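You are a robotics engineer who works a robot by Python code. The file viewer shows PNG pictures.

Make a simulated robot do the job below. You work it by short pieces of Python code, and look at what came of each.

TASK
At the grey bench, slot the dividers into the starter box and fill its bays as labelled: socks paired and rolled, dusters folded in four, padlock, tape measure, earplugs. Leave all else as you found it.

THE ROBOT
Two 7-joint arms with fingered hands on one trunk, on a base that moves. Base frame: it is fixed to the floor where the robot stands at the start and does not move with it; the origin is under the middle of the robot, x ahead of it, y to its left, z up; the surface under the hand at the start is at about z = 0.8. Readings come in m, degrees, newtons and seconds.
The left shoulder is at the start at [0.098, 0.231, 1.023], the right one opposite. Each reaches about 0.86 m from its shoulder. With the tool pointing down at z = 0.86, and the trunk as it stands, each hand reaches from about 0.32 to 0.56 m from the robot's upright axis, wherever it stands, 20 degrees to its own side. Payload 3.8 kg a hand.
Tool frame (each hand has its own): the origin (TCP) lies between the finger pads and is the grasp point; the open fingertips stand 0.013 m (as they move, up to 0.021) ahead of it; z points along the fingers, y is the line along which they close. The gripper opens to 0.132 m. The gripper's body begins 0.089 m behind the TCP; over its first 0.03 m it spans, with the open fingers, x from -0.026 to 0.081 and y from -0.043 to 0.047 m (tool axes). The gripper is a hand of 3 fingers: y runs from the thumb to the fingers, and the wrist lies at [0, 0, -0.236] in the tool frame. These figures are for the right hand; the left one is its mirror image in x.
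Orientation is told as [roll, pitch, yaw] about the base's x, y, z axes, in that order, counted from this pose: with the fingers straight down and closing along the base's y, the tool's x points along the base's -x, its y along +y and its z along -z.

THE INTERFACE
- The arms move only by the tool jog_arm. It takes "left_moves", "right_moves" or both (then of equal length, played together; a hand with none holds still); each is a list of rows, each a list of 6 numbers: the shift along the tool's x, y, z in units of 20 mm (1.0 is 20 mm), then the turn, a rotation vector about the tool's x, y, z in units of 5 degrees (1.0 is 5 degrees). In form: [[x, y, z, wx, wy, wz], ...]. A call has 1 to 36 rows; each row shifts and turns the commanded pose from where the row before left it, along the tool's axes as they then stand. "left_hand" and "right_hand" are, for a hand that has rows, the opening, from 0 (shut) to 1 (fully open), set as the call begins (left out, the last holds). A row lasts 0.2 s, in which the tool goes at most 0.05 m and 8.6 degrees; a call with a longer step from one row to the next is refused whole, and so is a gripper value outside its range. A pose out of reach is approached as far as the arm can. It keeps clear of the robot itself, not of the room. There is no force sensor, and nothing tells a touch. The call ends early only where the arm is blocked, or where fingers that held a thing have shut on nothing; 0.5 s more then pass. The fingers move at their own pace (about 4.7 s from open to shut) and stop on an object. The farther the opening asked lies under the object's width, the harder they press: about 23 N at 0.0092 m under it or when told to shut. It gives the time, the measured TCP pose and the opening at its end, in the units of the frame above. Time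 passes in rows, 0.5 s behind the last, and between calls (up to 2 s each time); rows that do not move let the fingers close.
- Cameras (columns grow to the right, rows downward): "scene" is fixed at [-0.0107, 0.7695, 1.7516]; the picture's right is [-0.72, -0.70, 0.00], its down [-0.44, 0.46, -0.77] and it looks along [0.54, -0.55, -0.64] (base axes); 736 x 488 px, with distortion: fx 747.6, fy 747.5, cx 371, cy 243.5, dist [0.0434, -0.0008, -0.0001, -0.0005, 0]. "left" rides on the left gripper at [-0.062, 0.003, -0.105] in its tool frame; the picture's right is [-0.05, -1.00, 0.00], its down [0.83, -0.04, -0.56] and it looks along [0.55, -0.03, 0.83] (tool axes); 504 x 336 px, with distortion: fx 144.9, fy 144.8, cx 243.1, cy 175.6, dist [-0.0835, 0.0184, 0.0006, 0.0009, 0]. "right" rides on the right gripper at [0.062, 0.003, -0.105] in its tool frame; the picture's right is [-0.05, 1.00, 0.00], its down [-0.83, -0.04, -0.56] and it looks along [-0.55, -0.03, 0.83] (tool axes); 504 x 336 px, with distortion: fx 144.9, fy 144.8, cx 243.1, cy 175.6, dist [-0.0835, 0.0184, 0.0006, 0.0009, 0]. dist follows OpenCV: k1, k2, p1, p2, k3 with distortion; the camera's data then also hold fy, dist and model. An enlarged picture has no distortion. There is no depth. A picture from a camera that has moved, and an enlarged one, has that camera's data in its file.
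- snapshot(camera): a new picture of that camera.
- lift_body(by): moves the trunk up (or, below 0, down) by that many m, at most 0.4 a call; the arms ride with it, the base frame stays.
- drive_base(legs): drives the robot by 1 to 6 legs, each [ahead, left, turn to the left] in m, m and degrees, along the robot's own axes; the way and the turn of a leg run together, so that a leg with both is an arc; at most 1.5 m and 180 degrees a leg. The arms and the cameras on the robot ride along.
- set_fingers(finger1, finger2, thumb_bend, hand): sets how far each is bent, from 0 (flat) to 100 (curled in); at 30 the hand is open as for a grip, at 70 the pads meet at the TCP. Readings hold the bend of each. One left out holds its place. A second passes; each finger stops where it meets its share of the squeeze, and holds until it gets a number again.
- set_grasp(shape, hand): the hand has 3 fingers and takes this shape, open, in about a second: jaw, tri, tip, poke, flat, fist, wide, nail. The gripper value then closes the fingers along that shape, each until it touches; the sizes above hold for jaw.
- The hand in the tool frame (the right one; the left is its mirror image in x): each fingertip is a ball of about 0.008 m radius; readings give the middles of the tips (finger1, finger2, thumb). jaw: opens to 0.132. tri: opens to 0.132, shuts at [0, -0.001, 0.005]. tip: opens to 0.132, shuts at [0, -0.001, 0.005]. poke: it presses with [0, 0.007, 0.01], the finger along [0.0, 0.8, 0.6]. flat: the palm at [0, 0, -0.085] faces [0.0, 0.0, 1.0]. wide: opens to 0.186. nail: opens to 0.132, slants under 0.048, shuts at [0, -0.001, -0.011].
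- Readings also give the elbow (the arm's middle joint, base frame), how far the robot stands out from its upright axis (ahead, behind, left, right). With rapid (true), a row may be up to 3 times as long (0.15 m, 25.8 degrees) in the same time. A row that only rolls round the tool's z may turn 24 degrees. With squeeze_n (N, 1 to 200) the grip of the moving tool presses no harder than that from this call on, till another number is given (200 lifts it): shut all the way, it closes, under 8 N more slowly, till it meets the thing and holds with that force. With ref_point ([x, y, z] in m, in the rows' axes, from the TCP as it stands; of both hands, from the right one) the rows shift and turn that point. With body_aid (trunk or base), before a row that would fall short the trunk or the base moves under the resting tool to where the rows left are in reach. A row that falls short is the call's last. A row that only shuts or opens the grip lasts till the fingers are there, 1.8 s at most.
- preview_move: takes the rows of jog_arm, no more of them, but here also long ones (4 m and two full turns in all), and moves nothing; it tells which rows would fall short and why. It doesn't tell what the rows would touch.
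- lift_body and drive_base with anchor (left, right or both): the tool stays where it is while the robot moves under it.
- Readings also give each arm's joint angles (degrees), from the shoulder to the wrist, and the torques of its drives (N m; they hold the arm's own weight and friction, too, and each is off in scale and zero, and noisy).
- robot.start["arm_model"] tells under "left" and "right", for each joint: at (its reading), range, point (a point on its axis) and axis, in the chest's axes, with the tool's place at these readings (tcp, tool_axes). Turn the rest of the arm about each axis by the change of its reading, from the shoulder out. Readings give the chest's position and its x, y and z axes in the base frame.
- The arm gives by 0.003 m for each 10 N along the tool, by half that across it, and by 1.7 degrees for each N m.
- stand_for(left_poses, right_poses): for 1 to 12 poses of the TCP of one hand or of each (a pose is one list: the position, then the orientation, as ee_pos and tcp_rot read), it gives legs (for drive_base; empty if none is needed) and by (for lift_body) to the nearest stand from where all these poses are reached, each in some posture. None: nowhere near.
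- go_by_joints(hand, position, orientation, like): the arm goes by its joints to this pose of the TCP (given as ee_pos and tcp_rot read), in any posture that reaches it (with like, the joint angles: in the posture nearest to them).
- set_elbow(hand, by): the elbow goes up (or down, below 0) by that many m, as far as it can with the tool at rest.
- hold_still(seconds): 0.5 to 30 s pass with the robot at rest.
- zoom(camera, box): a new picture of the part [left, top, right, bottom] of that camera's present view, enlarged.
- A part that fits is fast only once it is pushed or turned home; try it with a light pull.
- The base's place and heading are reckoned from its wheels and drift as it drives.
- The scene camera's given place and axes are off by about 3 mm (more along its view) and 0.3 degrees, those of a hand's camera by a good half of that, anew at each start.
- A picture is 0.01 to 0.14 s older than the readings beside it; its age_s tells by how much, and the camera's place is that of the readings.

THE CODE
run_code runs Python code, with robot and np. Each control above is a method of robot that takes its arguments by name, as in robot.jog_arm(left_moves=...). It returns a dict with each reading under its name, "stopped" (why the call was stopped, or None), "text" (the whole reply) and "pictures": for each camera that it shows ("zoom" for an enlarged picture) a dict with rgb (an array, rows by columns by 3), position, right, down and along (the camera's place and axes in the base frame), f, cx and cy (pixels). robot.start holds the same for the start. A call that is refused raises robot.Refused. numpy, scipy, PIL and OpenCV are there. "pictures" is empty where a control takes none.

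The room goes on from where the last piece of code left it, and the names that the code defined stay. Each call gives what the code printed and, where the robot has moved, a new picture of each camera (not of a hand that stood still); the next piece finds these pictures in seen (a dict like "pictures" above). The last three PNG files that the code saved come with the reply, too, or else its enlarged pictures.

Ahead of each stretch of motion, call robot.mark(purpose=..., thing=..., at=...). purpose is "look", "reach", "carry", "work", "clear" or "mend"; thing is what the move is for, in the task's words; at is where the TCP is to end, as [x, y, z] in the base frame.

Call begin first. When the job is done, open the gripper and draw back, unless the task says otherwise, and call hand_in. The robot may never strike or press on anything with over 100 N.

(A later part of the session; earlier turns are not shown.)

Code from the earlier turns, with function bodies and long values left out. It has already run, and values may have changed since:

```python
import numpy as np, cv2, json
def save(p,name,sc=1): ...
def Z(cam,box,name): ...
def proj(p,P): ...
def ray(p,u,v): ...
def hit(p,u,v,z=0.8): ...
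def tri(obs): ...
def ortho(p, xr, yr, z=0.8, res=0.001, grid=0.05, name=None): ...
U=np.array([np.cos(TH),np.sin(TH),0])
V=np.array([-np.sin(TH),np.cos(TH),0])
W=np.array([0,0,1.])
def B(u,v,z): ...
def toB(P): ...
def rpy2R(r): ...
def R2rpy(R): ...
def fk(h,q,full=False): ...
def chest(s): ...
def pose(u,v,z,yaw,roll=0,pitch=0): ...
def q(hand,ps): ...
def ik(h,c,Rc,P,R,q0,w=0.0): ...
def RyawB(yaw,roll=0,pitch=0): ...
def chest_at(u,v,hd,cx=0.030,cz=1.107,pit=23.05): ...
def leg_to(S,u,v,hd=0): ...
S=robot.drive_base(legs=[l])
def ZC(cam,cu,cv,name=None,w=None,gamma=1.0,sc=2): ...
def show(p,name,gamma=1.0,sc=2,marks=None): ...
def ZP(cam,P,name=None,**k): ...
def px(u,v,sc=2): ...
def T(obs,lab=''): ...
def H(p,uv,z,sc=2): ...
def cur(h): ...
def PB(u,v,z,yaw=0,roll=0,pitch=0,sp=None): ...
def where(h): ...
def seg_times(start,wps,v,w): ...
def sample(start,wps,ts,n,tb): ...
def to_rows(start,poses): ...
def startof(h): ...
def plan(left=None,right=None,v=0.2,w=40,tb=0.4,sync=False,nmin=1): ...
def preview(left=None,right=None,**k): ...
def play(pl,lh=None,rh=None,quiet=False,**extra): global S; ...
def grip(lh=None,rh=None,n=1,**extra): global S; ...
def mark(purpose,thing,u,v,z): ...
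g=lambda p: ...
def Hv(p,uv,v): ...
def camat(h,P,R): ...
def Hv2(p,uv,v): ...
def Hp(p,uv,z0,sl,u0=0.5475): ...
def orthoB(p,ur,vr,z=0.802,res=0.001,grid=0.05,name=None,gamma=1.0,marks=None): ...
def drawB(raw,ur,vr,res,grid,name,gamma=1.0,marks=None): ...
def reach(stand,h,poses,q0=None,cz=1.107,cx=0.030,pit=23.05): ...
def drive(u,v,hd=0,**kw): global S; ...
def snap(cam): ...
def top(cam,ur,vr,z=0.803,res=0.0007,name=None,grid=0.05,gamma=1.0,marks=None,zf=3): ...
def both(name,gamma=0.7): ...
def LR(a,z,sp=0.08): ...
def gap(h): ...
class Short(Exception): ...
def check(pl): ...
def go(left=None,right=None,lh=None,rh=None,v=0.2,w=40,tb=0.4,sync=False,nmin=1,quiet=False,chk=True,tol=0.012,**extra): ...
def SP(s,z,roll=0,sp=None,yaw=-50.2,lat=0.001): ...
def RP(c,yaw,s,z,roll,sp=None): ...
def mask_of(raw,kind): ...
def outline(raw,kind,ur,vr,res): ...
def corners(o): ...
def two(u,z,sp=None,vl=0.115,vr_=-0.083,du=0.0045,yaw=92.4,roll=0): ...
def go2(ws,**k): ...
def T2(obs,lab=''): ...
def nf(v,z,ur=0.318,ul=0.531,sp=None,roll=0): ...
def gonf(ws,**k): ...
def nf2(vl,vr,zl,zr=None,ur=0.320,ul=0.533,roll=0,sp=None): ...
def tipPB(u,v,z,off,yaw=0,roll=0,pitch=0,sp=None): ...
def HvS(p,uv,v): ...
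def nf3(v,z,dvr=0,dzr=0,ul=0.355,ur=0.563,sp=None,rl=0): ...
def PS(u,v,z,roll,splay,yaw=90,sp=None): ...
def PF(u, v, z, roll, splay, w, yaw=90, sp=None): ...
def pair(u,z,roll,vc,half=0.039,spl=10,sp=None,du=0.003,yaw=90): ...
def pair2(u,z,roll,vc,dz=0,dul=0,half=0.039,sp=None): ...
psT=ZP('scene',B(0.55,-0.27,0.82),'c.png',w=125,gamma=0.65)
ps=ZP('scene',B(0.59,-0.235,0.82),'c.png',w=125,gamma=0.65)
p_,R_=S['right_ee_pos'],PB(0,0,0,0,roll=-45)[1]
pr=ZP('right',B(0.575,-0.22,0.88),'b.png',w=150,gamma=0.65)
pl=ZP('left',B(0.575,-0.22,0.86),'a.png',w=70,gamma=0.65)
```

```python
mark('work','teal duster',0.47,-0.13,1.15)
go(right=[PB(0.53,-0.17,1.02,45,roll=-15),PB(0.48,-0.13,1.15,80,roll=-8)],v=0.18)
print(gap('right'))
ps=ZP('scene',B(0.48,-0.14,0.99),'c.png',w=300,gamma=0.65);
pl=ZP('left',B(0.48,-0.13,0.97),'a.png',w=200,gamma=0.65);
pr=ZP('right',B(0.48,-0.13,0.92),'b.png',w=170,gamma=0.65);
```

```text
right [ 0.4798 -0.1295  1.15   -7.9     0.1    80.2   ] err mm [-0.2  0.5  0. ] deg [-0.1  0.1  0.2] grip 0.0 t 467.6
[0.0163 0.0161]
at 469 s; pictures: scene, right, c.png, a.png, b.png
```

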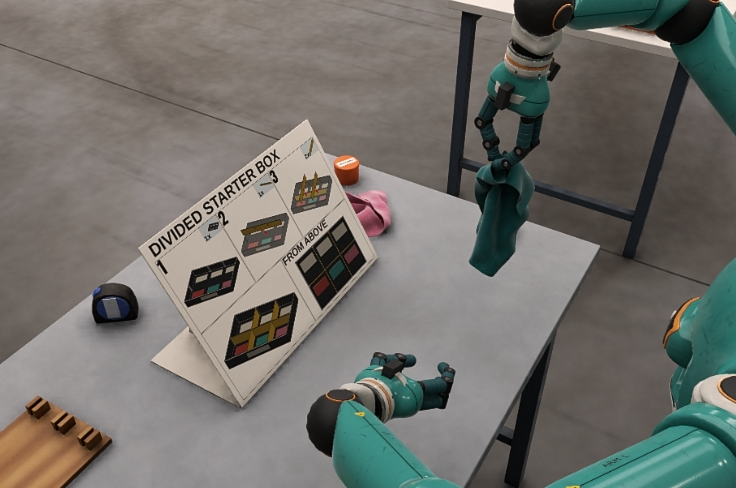

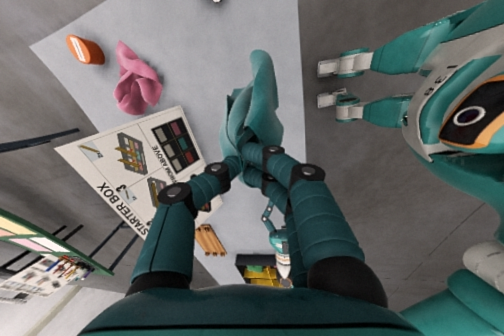

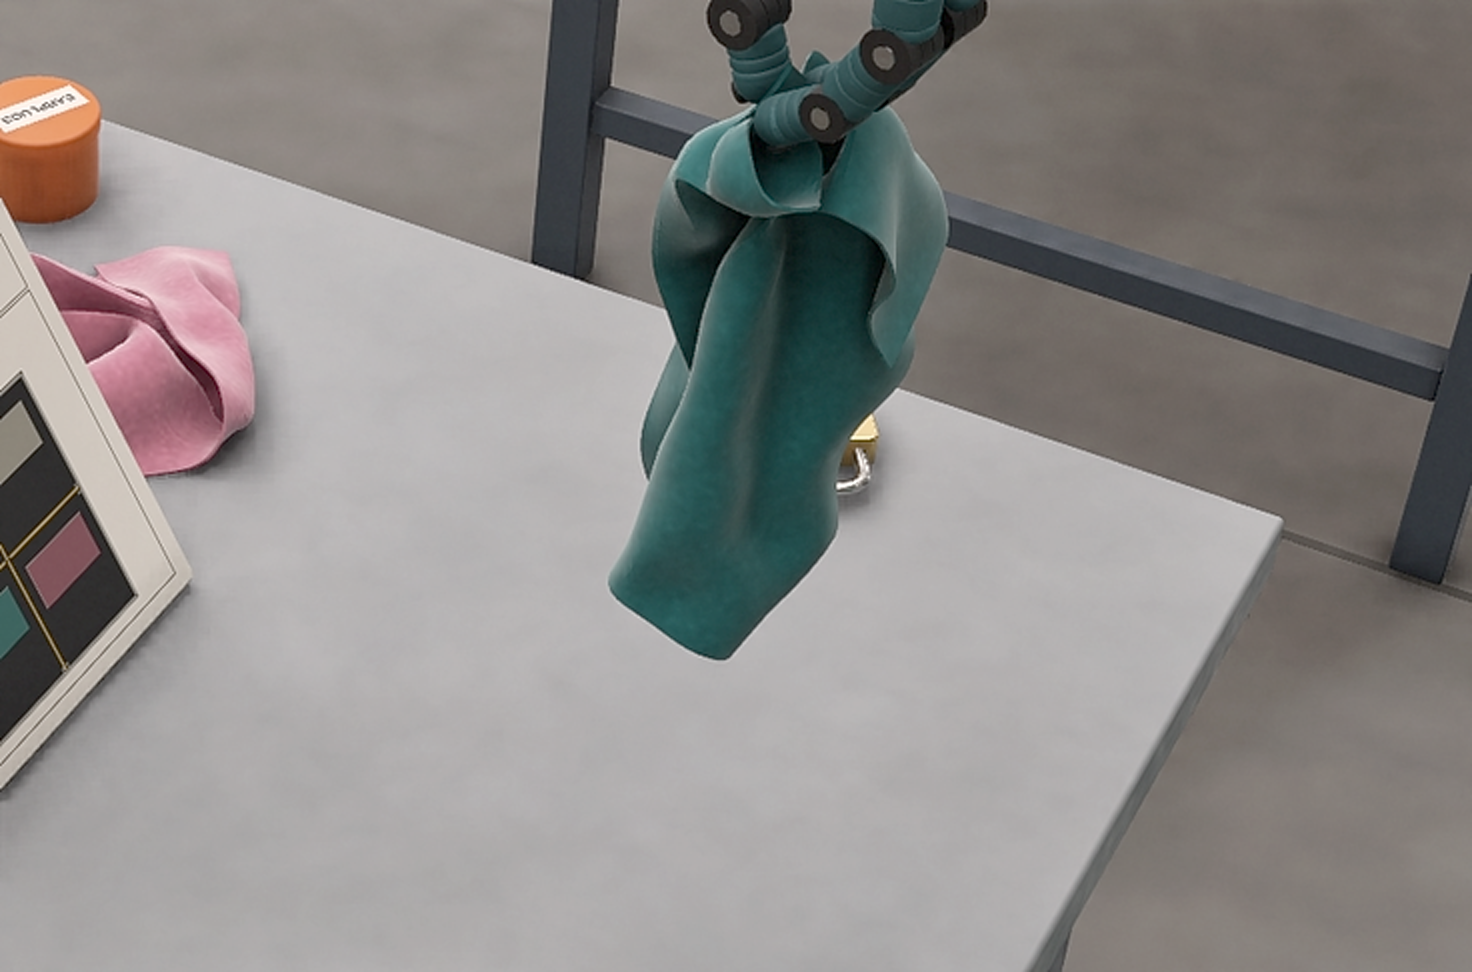

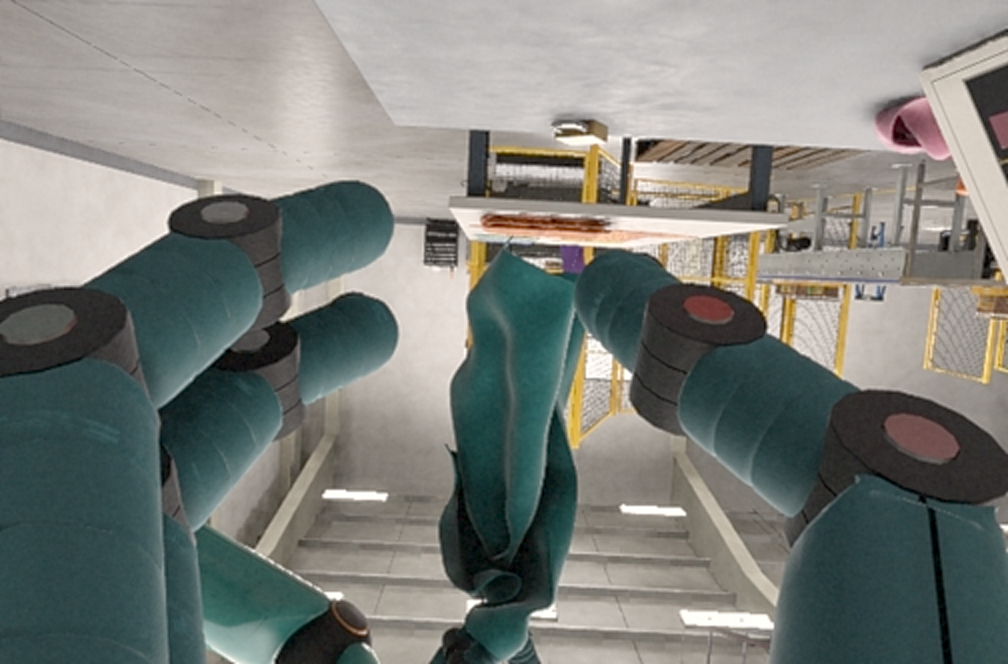

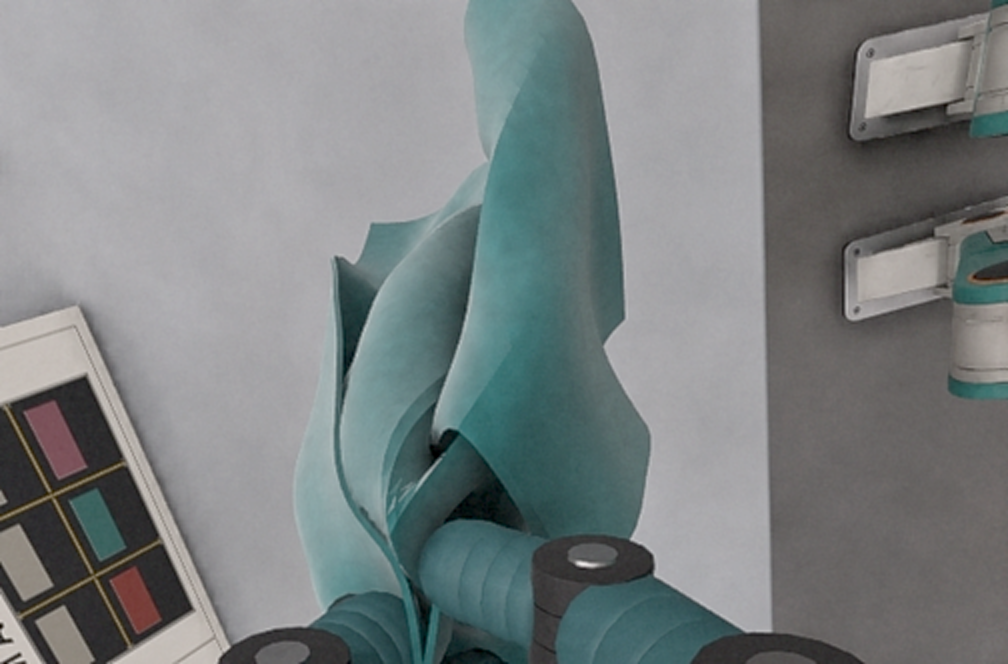

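```python
ps2=ZP('scene',B(0.45,-0.14,1.07),'c.png',w=125,gamma=0.55);
pl2=ZP('left',B(0.45,-0.13,1.06),'a.png',w=70,gamma=0.45);
pr2=ZP('right',B(0.45,-0.13,1.06),'b.png',w=130,gamma=0.6);
```

```text
at 471 s; pictures: c.png, a.png, b.png
```

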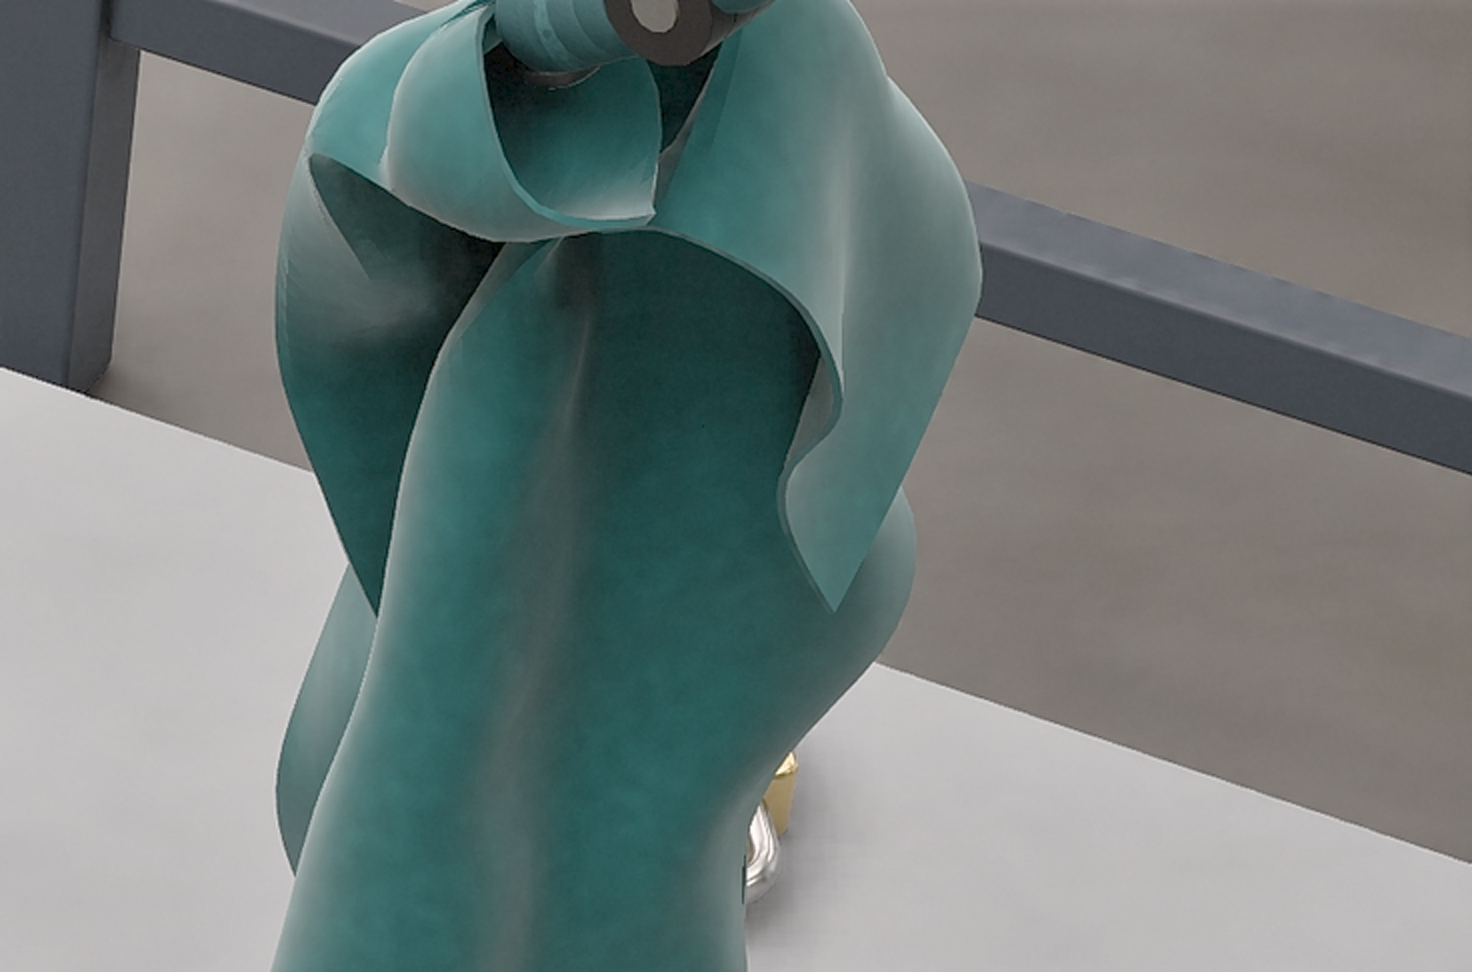

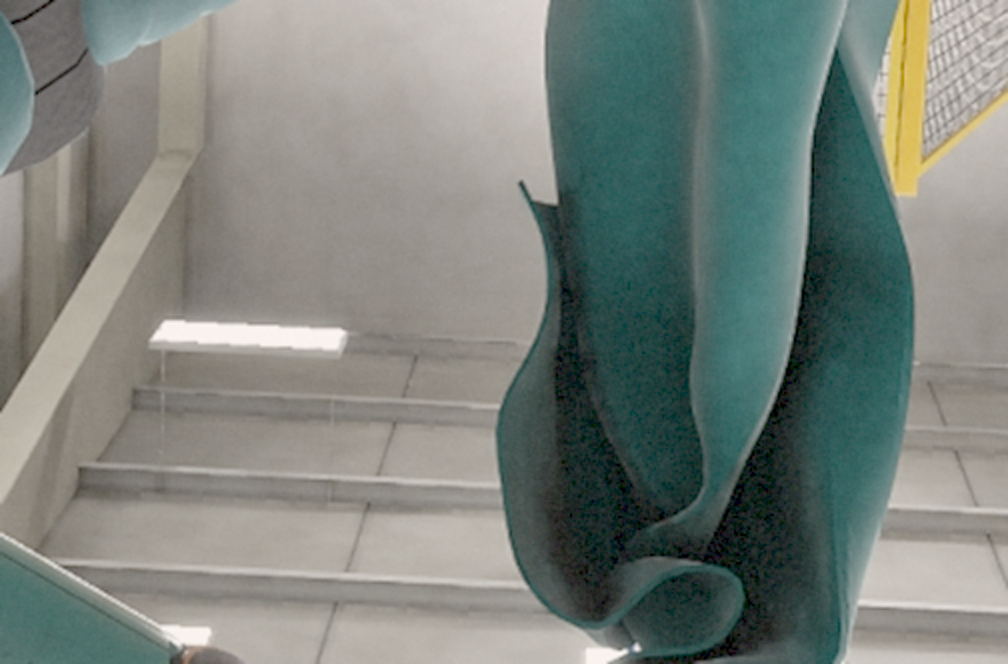

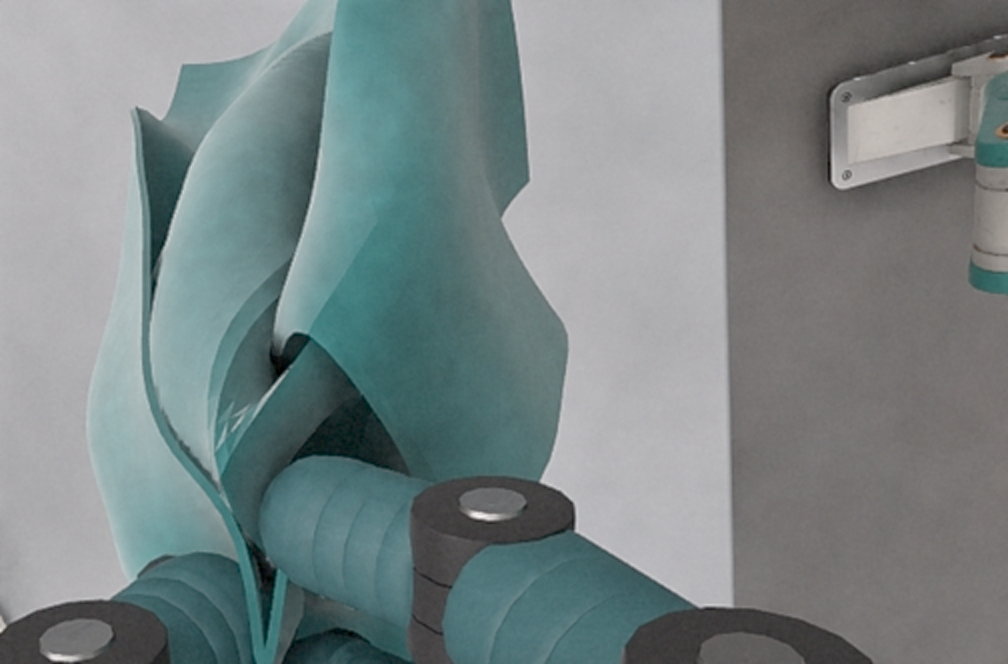

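```python
DR=np.array([0.0,0.011])
def sh(p):
    q=dict(p); q['position']=np.array(p['position'])+(B(DR[0],DR[1],0)-B(0,0,0)); return q
T2([(sh(ps2),834,610),(pl2,521,183),(pr2,528,180)],'P2')
T2([(sh(ps2),834,610),(pl2,521,183)],'P2 sl')
T2([(pl2,521,183),(pr2,528,180)],'P2 lr')
T2([(sh(ps2),782,500),(pl2,550,270),(pr2,502,216)],'e1 a')
T2([(sh(ps2),842,400),(pl2,498,420),(pr2,567,335)],'e1 b')
T2([(sh(ps2),842,400),(pl2,498,420)],'e1 b sl')
T2([(sh(ps2),805,315),(pl2,530,595)],'e1 c')
for uv in [(900,480),(980,290)]:
    print(uv,[np.round(T.__globals__['H'](sh(ps2),uv,z),3) for z in (1.06,1.08,1.10)])
```

```text
P2 [ 0.4445 -0.1544  1.0376] [array([-2.2, -2.2]), array([-12.4,  -0.9]), array([-11.7,   2.5])]
P2 sl [ 0.4468 -0.1553  1.0371] [array([-9. , -5.4]), array([-6.6, -2.5])]
P2 lr [ 0.4449 -0.1547  1.0381] [array([-11.4,   0.3]), array([-12.8,   2.3])]
e1 a [ 0.4513 -0.1517  1.0543] [array([ 3.7, -0.4]), array([-11.6,  -0.8]), array([-15.8,   4.7])]
e1 b [ 0.4427 -0.1386  1.0814] [array([-2. ,  1.2]), array([-11.8,   2.1]), array([-13.9,  -0.5])]
e1 b sl [ 0.4451 -0.1411  1.0807] [array([-7.3, -4.1]), array([-5.3, -1.9])]
e1 c [ 0.4494 -0.1224  1.1058] [array([-20.9, -10.4]), array([-14.8,  -5.3])]
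(900, 480) [array([ 0.438, -0.156,  1.06 ]), array([ 0.43 , -0.129,  1.08 ]), array([ 0.422, -0.102,  1.1  ])]
(980, 290) [array([ 0.445, -0.201,  1.06 ]), array([ 0.437, -0.174,  1.08 ]), array([ 0.429, -0.146,  1.1  ])]
at 471 s; pictures: none, as the robot has not moved
```

```python
mark('reach','teal duster',0.4475,-0.161,1.058)
go(left=[PB(0.42,-0.03,1.03,112,pitch=88),PB(0.432,-0.115,1.055,120,pitch=95,sp=0.1)],lh=0.16,v=0.16)
ps2=ZP('scene',B(0.45,-0.14,1.07),'c.png',w=125,gamma=0.55);
pl2=ZP('left',B(0.446,-0.155,1.05),'a.png',w=130,gamma=0.5);
pr2=ZP('right',B(0.45,-0.13,1.06),'b.png',w=130,gamma=0.6);
```

```text
left [  0.4317  -0.1145   1.0546 179.5     84.8    -60.3   ] err mm [-0.3  0.5 -0.4] deg [-0.2 -0.1  0.2] grip 0.0219 t 474.1
at 474 s; pictures: scene, left, c.png, a.png, b.png
```

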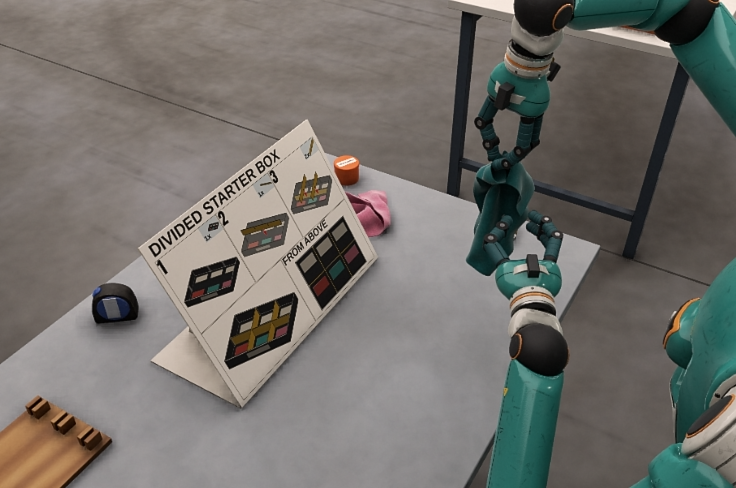

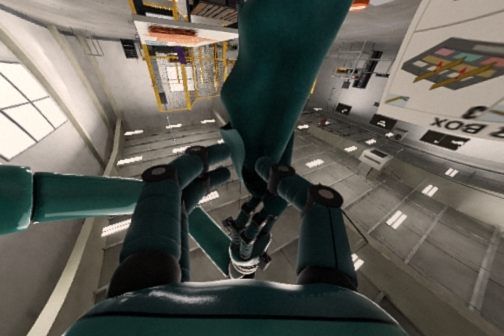

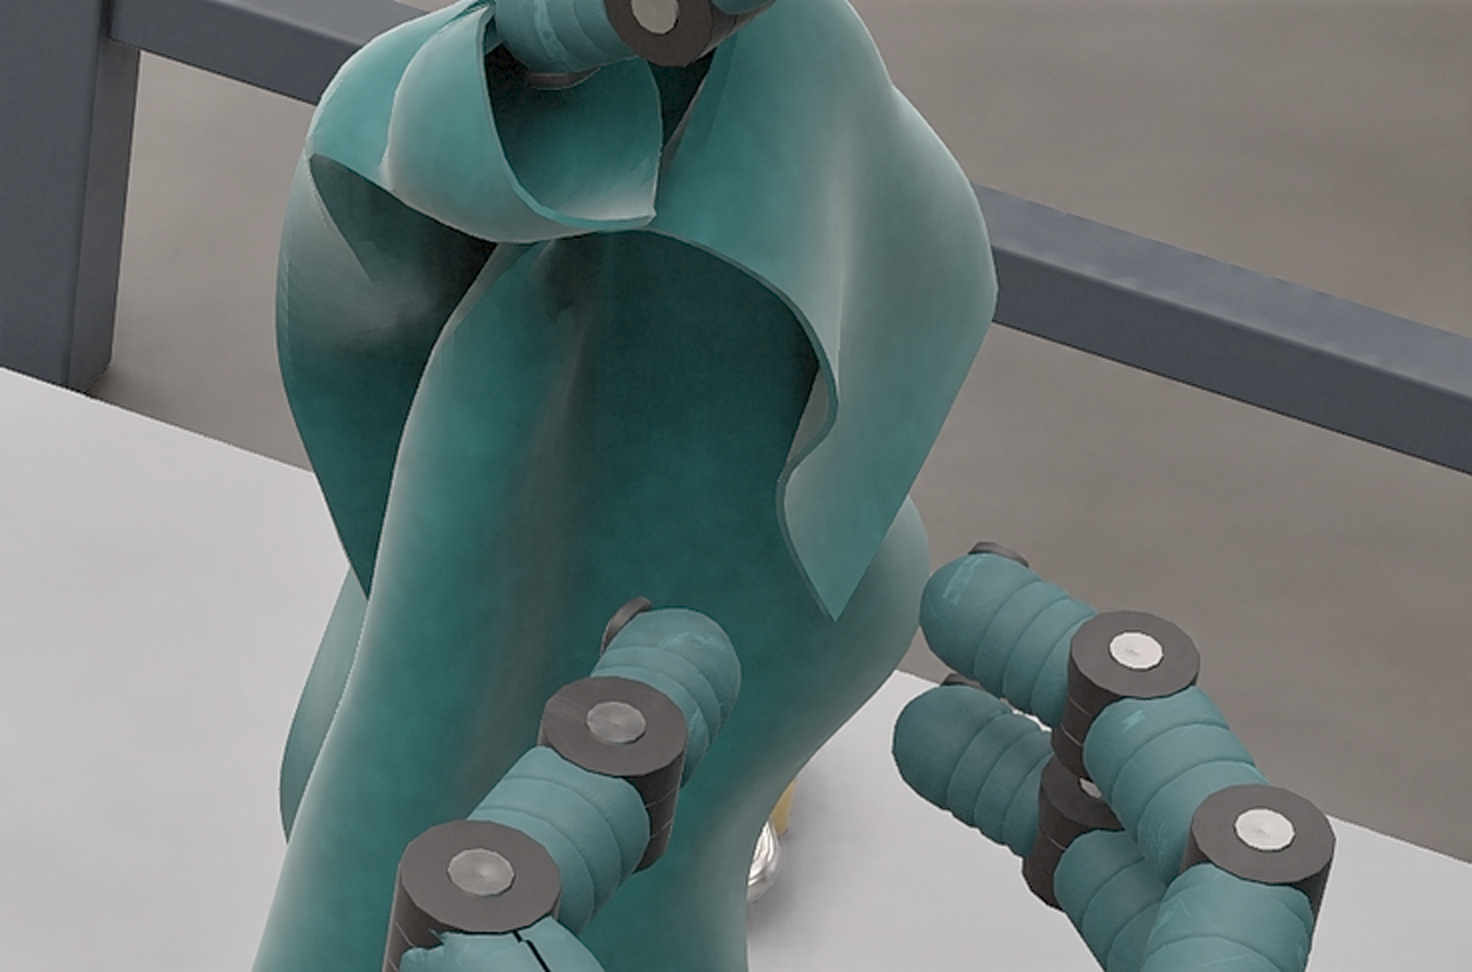

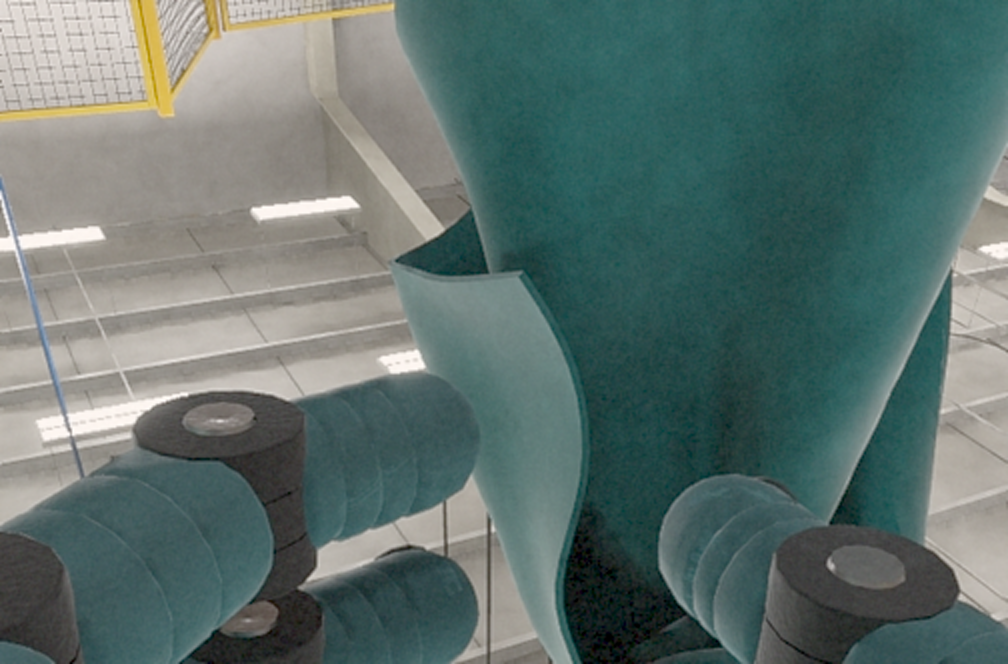

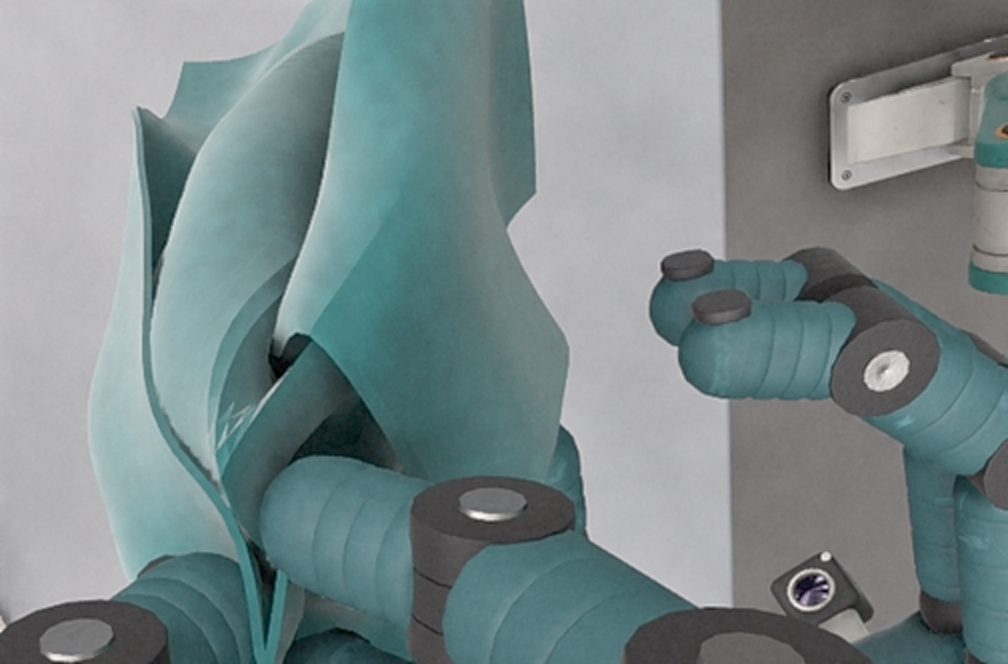

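```python
go(left=[PB(0.445,-0.14,1.055,118,pitch=95),PB(0.4475,-0.163,1.055,115,pitch=95)],v=0.05,tb=0.2)
ps2=ZP('scene',B(0.45,-0.15,1.06),'c.png',w=125,gamma=0.55);
pl2=ZP('left',B(0.448,-0.167,1.05),'a.png',w=130,gamma=0.5);
pr2=ZP('right',B(0.45,-0.15,1.06),'b.png',w=130,gamma=0.6);
```

```text
left [  0.4474  -0.1629   1.0552 178.7     84.8    -66.2   ] err mm [-0.1  0.1  0.2] deg [-0.2  0.   0.1] grip 0.0219 t 476.1
at 477 s; pictures: scene, left, c.png, a.png, b.png
```

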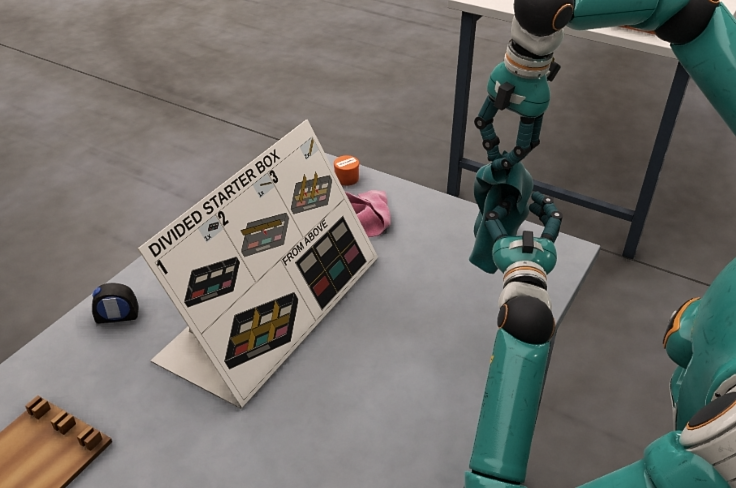

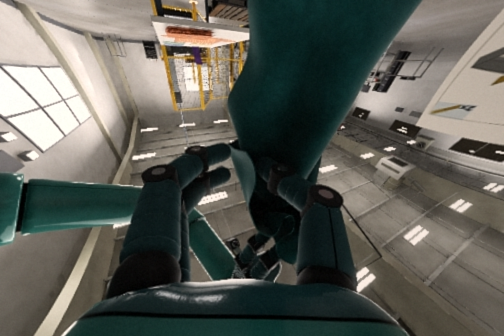

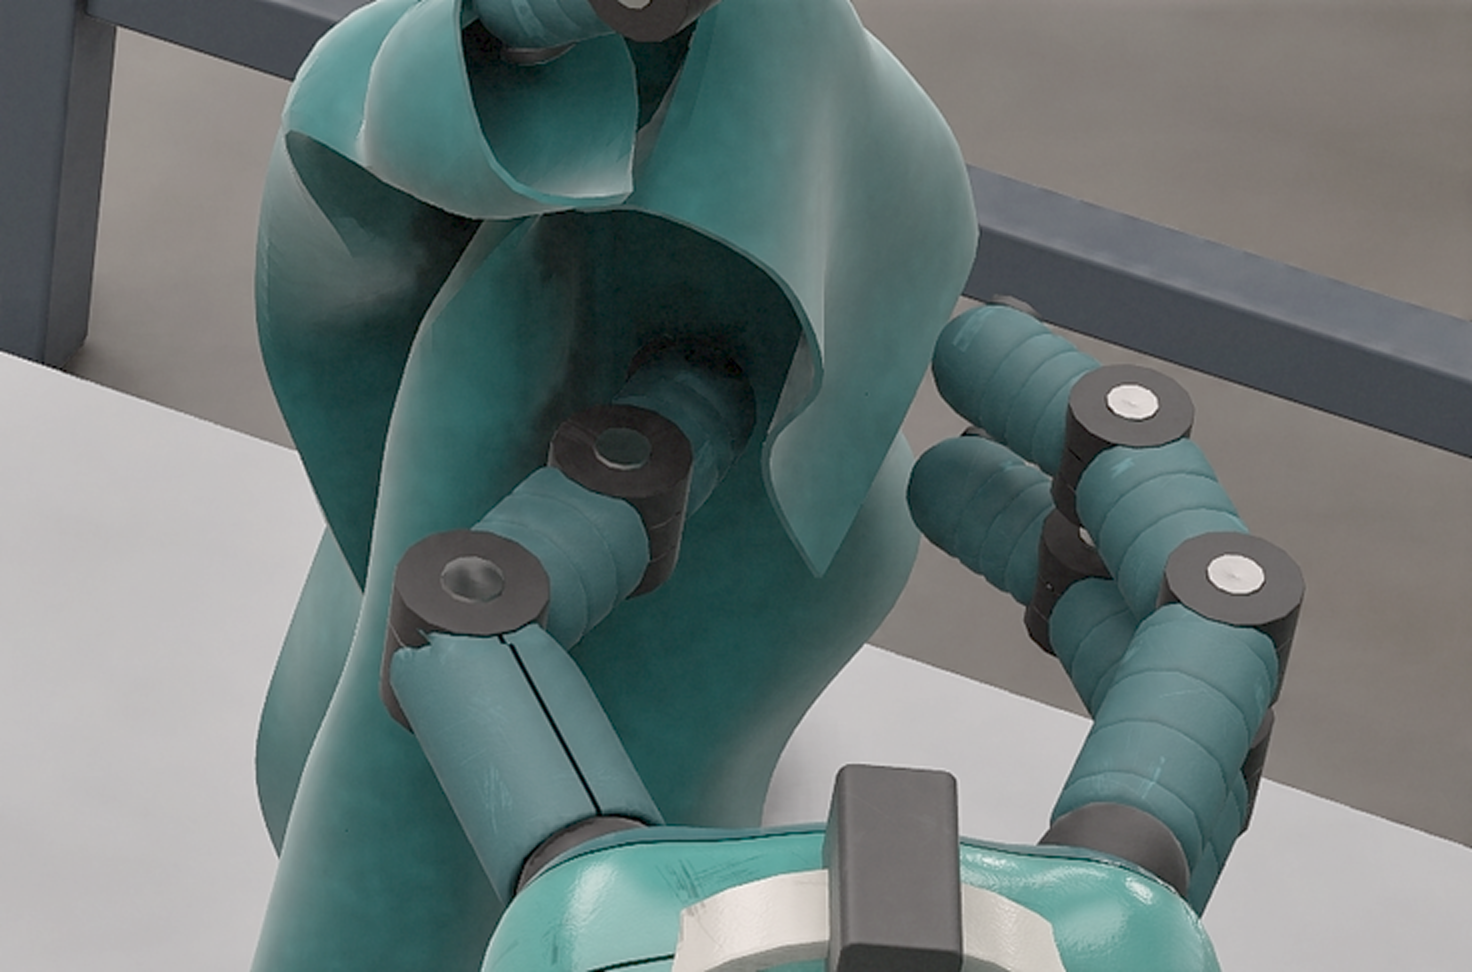

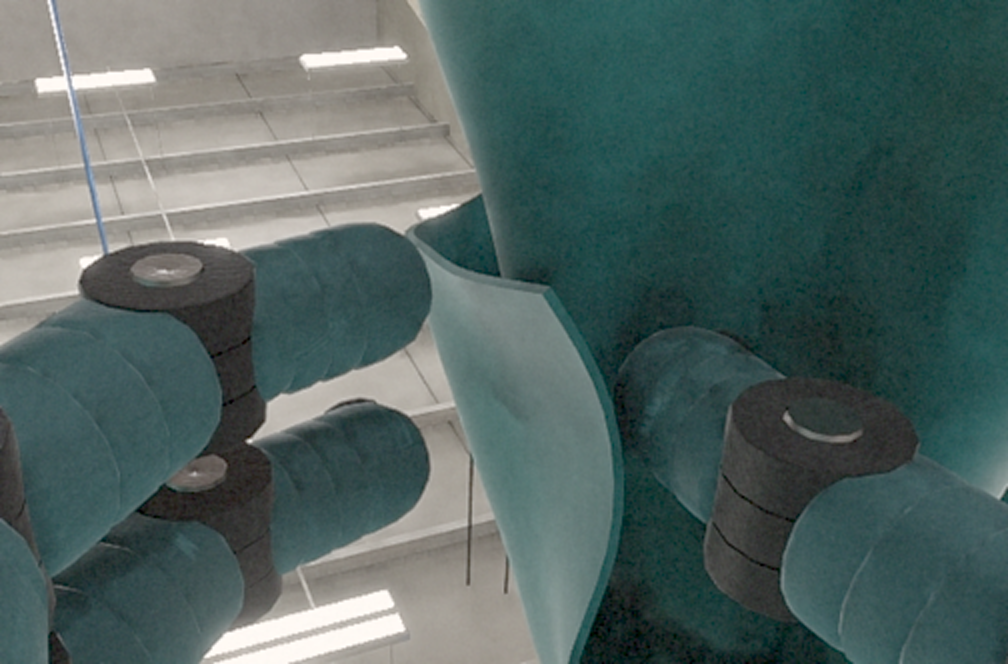

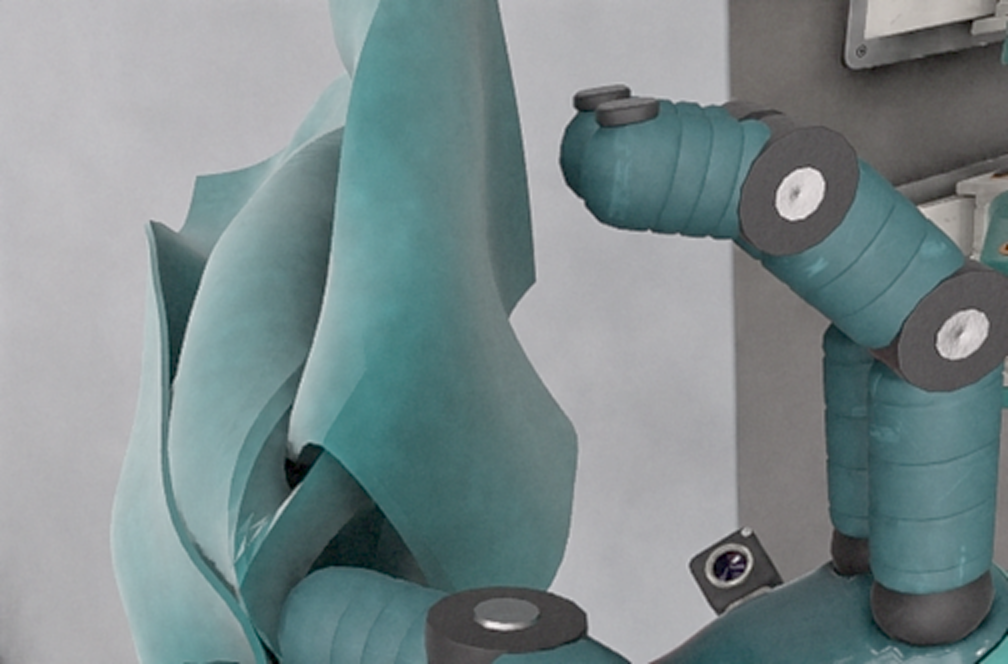

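```python
go(left=[PB(0.447,-0.1615,1.058,115,pitch=95)],lh=0,v=0.01,nmin=5)
print(gap('left'))
ps2=ZP('scene',B(0.45,-0.15,1.06),'c.png',w=125,gamma=0.55);
pl2=ZP('left',B(0.448,-0.167,1.055),'a.png',w=130,gamma=0.5);
```

```text
left [  0.4471  -0.1609   1.0578 178.5     84.8    -66.3   ] err mm [ 0.1  0.6 -0.2] deg [-0.2  0.   0.2] grip 0.0 t 479.2
[0.0085 0.0098]
at 480 s; pictures: scene, left, c.png, a.png
```

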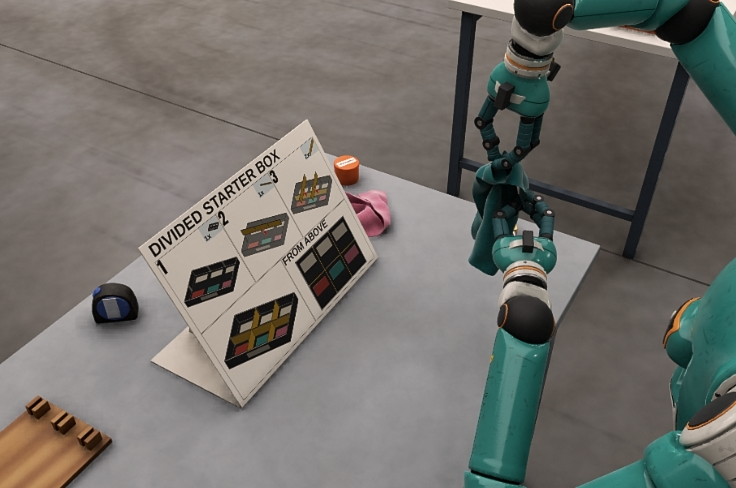

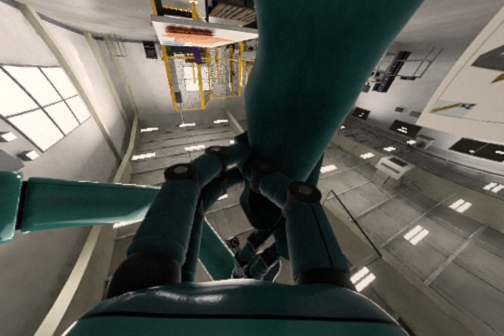

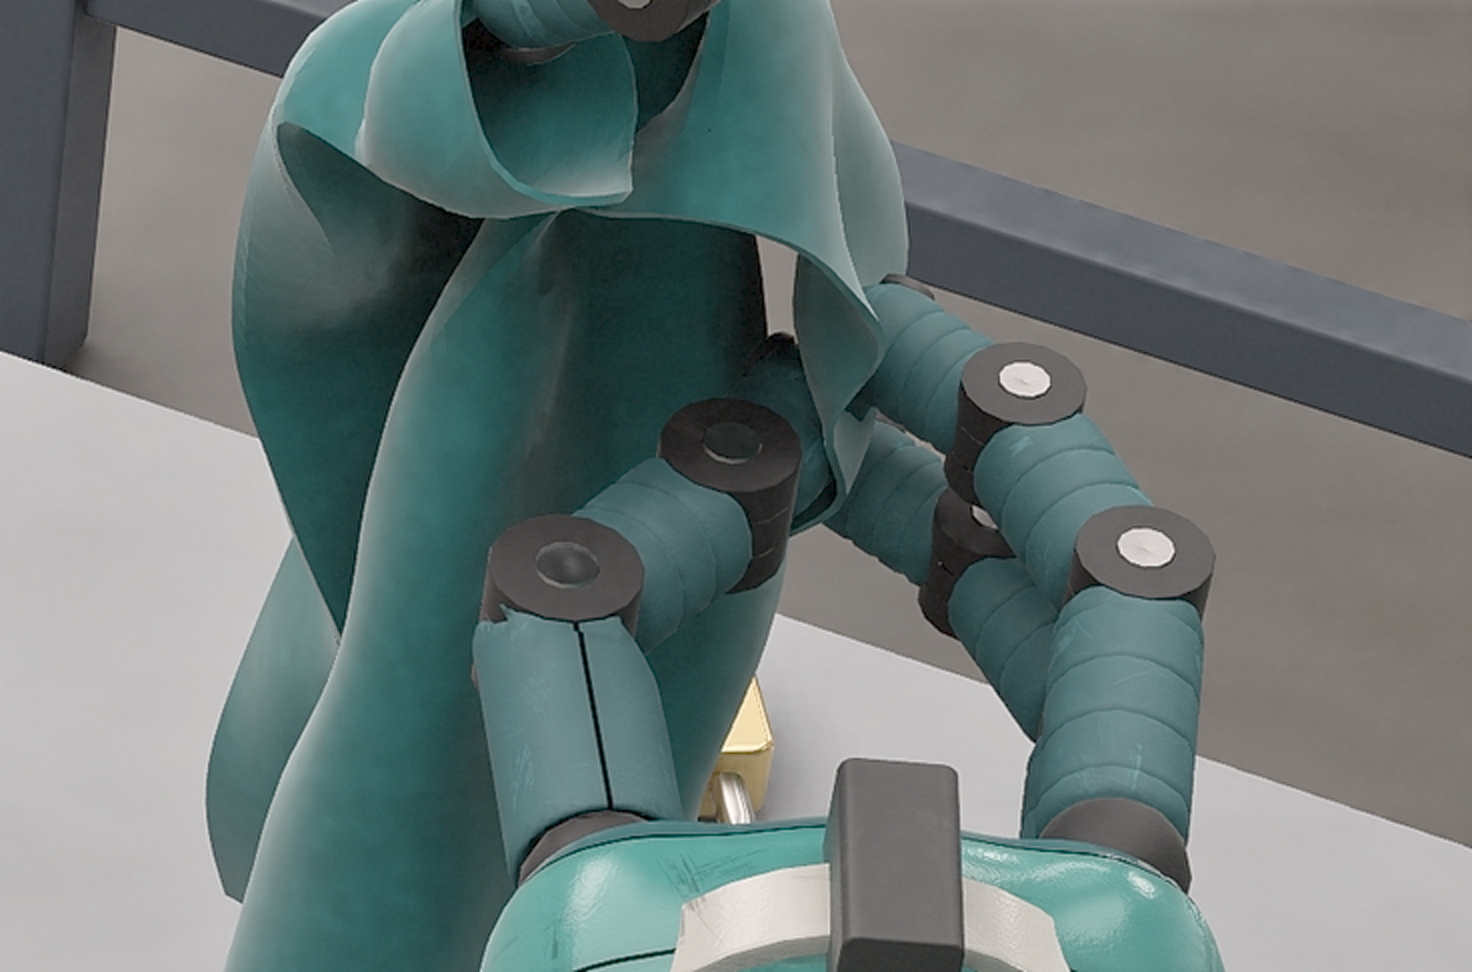

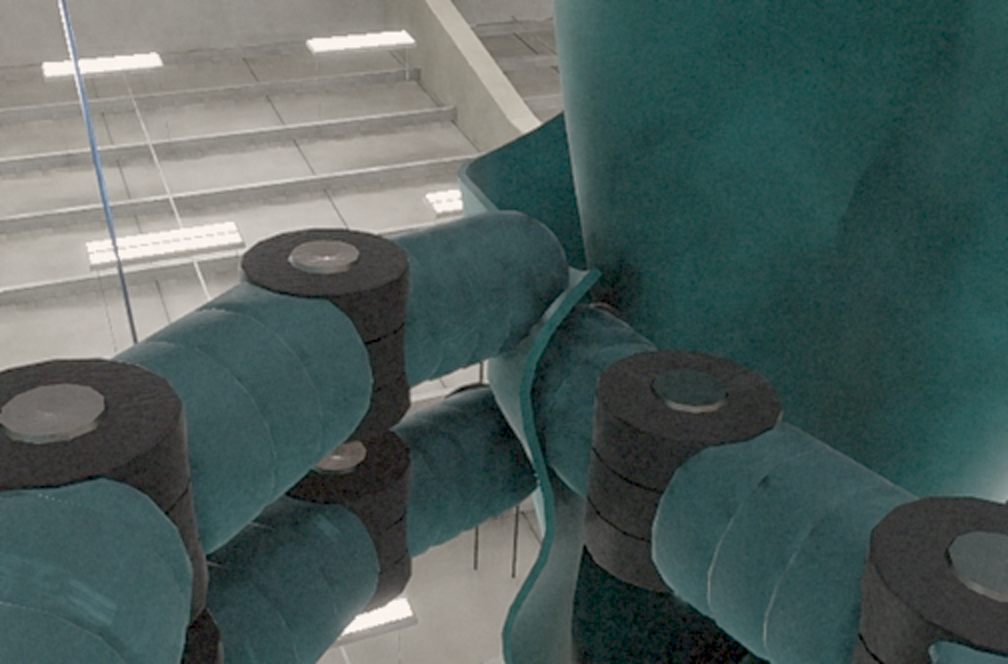

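```python
LA=[PB(0.455,-0.115,1.125,100,pitch=55)]; RA=[PB(0.485,-0.195,1.125,85,roll=-8,pitch=-18)]
LB=[PB(0.465,-0.08,1.16,95,pitch=25,roll=-6),PB(0.47,-0.06,1.18,90,pitch=-5,roll=-12)]
RB=[PB(0.48,-0.27,1.09,88,pitch=-42),PB(0.465,-0.26,0.965,90,pitch=-70)]
preview(left=LA+LB,right=RA+RB,sync=True)
mark('work','teal duster',0.47,-0.06,1.18)
go(left=LA,right=RA,sync=True,v=0.12)
grip(rh=0.25)
go(left=LB,right=RB,sync=True,v=0.15)
print(gap('left'))
ps=ZP('scene',B(0.47,-0.08,1.0),'c.png',w=300,gamma=0.6);
pl=ZP('left',B(0.47,-0.07,0.95),'a.png',w=170,gamma=0.6);
pr=ZP('right',B(0.47,-0.08,0.97),'b.png',w=220,gamma=0.55);
```

```text
15 every row is in reach
left fingertips at the last pose, as now bent (base frame): [[0.466, 0.057, 1.175], [0.47, 0.034, 1.172], [0.477, 0.047, 1.177]]
right fingertips at the last pose, as now bent (base frame): [[0.503, -0.15, 0.951], [0.502, -0.142, 0.974], [0.518, -0.144, 0.963]]
Traceback (most recent call last):
  File "code175", line 6, in <module>
    go(left=LA,right=RA,sync=True,v=0.12)
    ~~^^^^^^^^^^^^^^^^^^^^^^^^^^^^^^^^^^^
  File "code71", line 10, in go
    ok=play(pl,lh,rh,quiet,**extra)
  File "code20", line 61, in play
    e=toB(P-tp); ea=np.degrees(Rot.from_matrix(R@tr.T).as_rotvec())@RB
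  File "code8", line 5, in toB
    def toB(P): return np.asarray(P)@RB   # base -> bench
                       ~~~~~~~~~~~~~^~~
ValueError: setting an array element with a sequence. The requested array has an inhomogeneous shape after 2 dimensions. The detected shape was (2, 3) + inhomogeneous part.
at 484 s; pictures: scene, right, left
```

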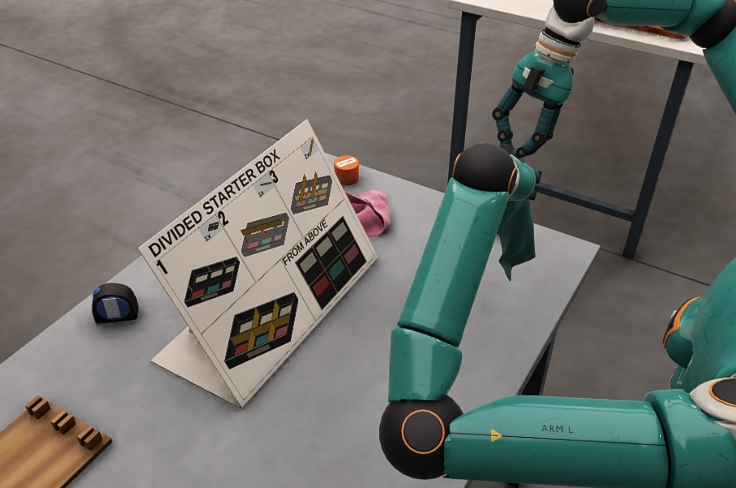

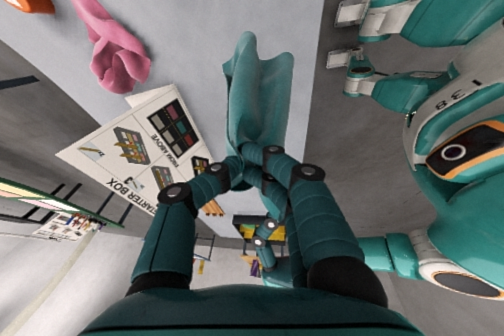

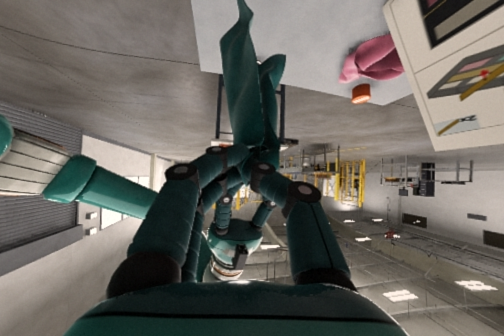

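```python
RBw=RB
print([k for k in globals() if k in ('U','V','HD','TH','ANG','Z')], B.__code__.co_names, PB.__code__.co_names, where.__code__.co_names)
try:
    print(U,V)
except Exception as e: print(e)
```

```text
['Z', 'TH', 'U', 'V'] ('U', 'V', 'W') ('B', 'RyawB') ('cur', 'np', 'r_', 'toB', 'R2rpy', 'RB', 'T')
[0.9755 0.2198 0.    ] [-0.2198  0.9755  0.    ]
at 484 s; pictures: none, as the robot has not moved
```

```python
RB=np.column_stack([U,V,W])
print(where('left'),where('right'),S['t'])
assert abs(where('left')[0]-0.455)<0.01 and abs(where('right')[1]+0.195)<0.01
grip(rh=0.25)
go(left=LB,right=RBw,sync=True,v=0.15)
print(gap('left'))
ps=ZP('scene',B(0.47,-0.08,1.0),'c.png',w=300,gamma=0.6);
pl=ZP('left',B(0.47,-0.07,0.95),'a.png',w=170,gamma=0.6);
pr=ZP('right',B(0.47,-0.08,0.97),'b.png',w=220,gamma=0.55);
```

```text
[  0.4547  -0.1143   1.1252   0.2     55.1    100.1   ] [  0.485   -0.1939   1.1252  -8.1    -17.8     85.    ] 483.5
right [  0.485   -0.1942   1.1254  -8.1    -17.8     84.9   ] grip 0.0348 [60.0, 60.0, 59.0] None
Traceback (most recent call last):
  File "code177", line 5, in <module>
    go(left=LB,right=RBw,sync=True,v=0.15)
    ~~^^^^^^^^^^^^^^^^^^^^^^^^^^^^^^^^^^^^
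  File "code71", line 9, in go
    if chk: check(pl)
            ~~~~~^^^^
  File "code71", line 6, in check
    if 'every row is in reach' not in r['text']: raise Short(r['text'])
                                                 ^^^^^^^^^^^^^^^^^^^^^^
Short: left hand would fall short: row 9, 10, 11, 12, 13, 14, 15 (row 9: joint 6 at its end (1 is at the shoulder); short by 0.004 m and 2.0 degrees; no clear posture reaches the last pose from here; it does with the base 0.0 m ahead and -0.2 to the left; it does with the tool turned by [-4.0, -22.0, -19.0] degrees about the base axes; with body_aid the robot looks for a place from which the rows are in reach)
left fingertips at the last pose, as now bent (base frame): [[0.531, 0.012, 1.276], [0.526, -0.006, 1.26], [0.537, 0.002, 1.268]]
right fingertips at the last pose, as now bent (base frame): [[0.508, -0.152, 0.895], [0.506, -0.152, 0.919], [0.556, -0.138, 0.91]]
at 487 s; pictures: scene, right
```

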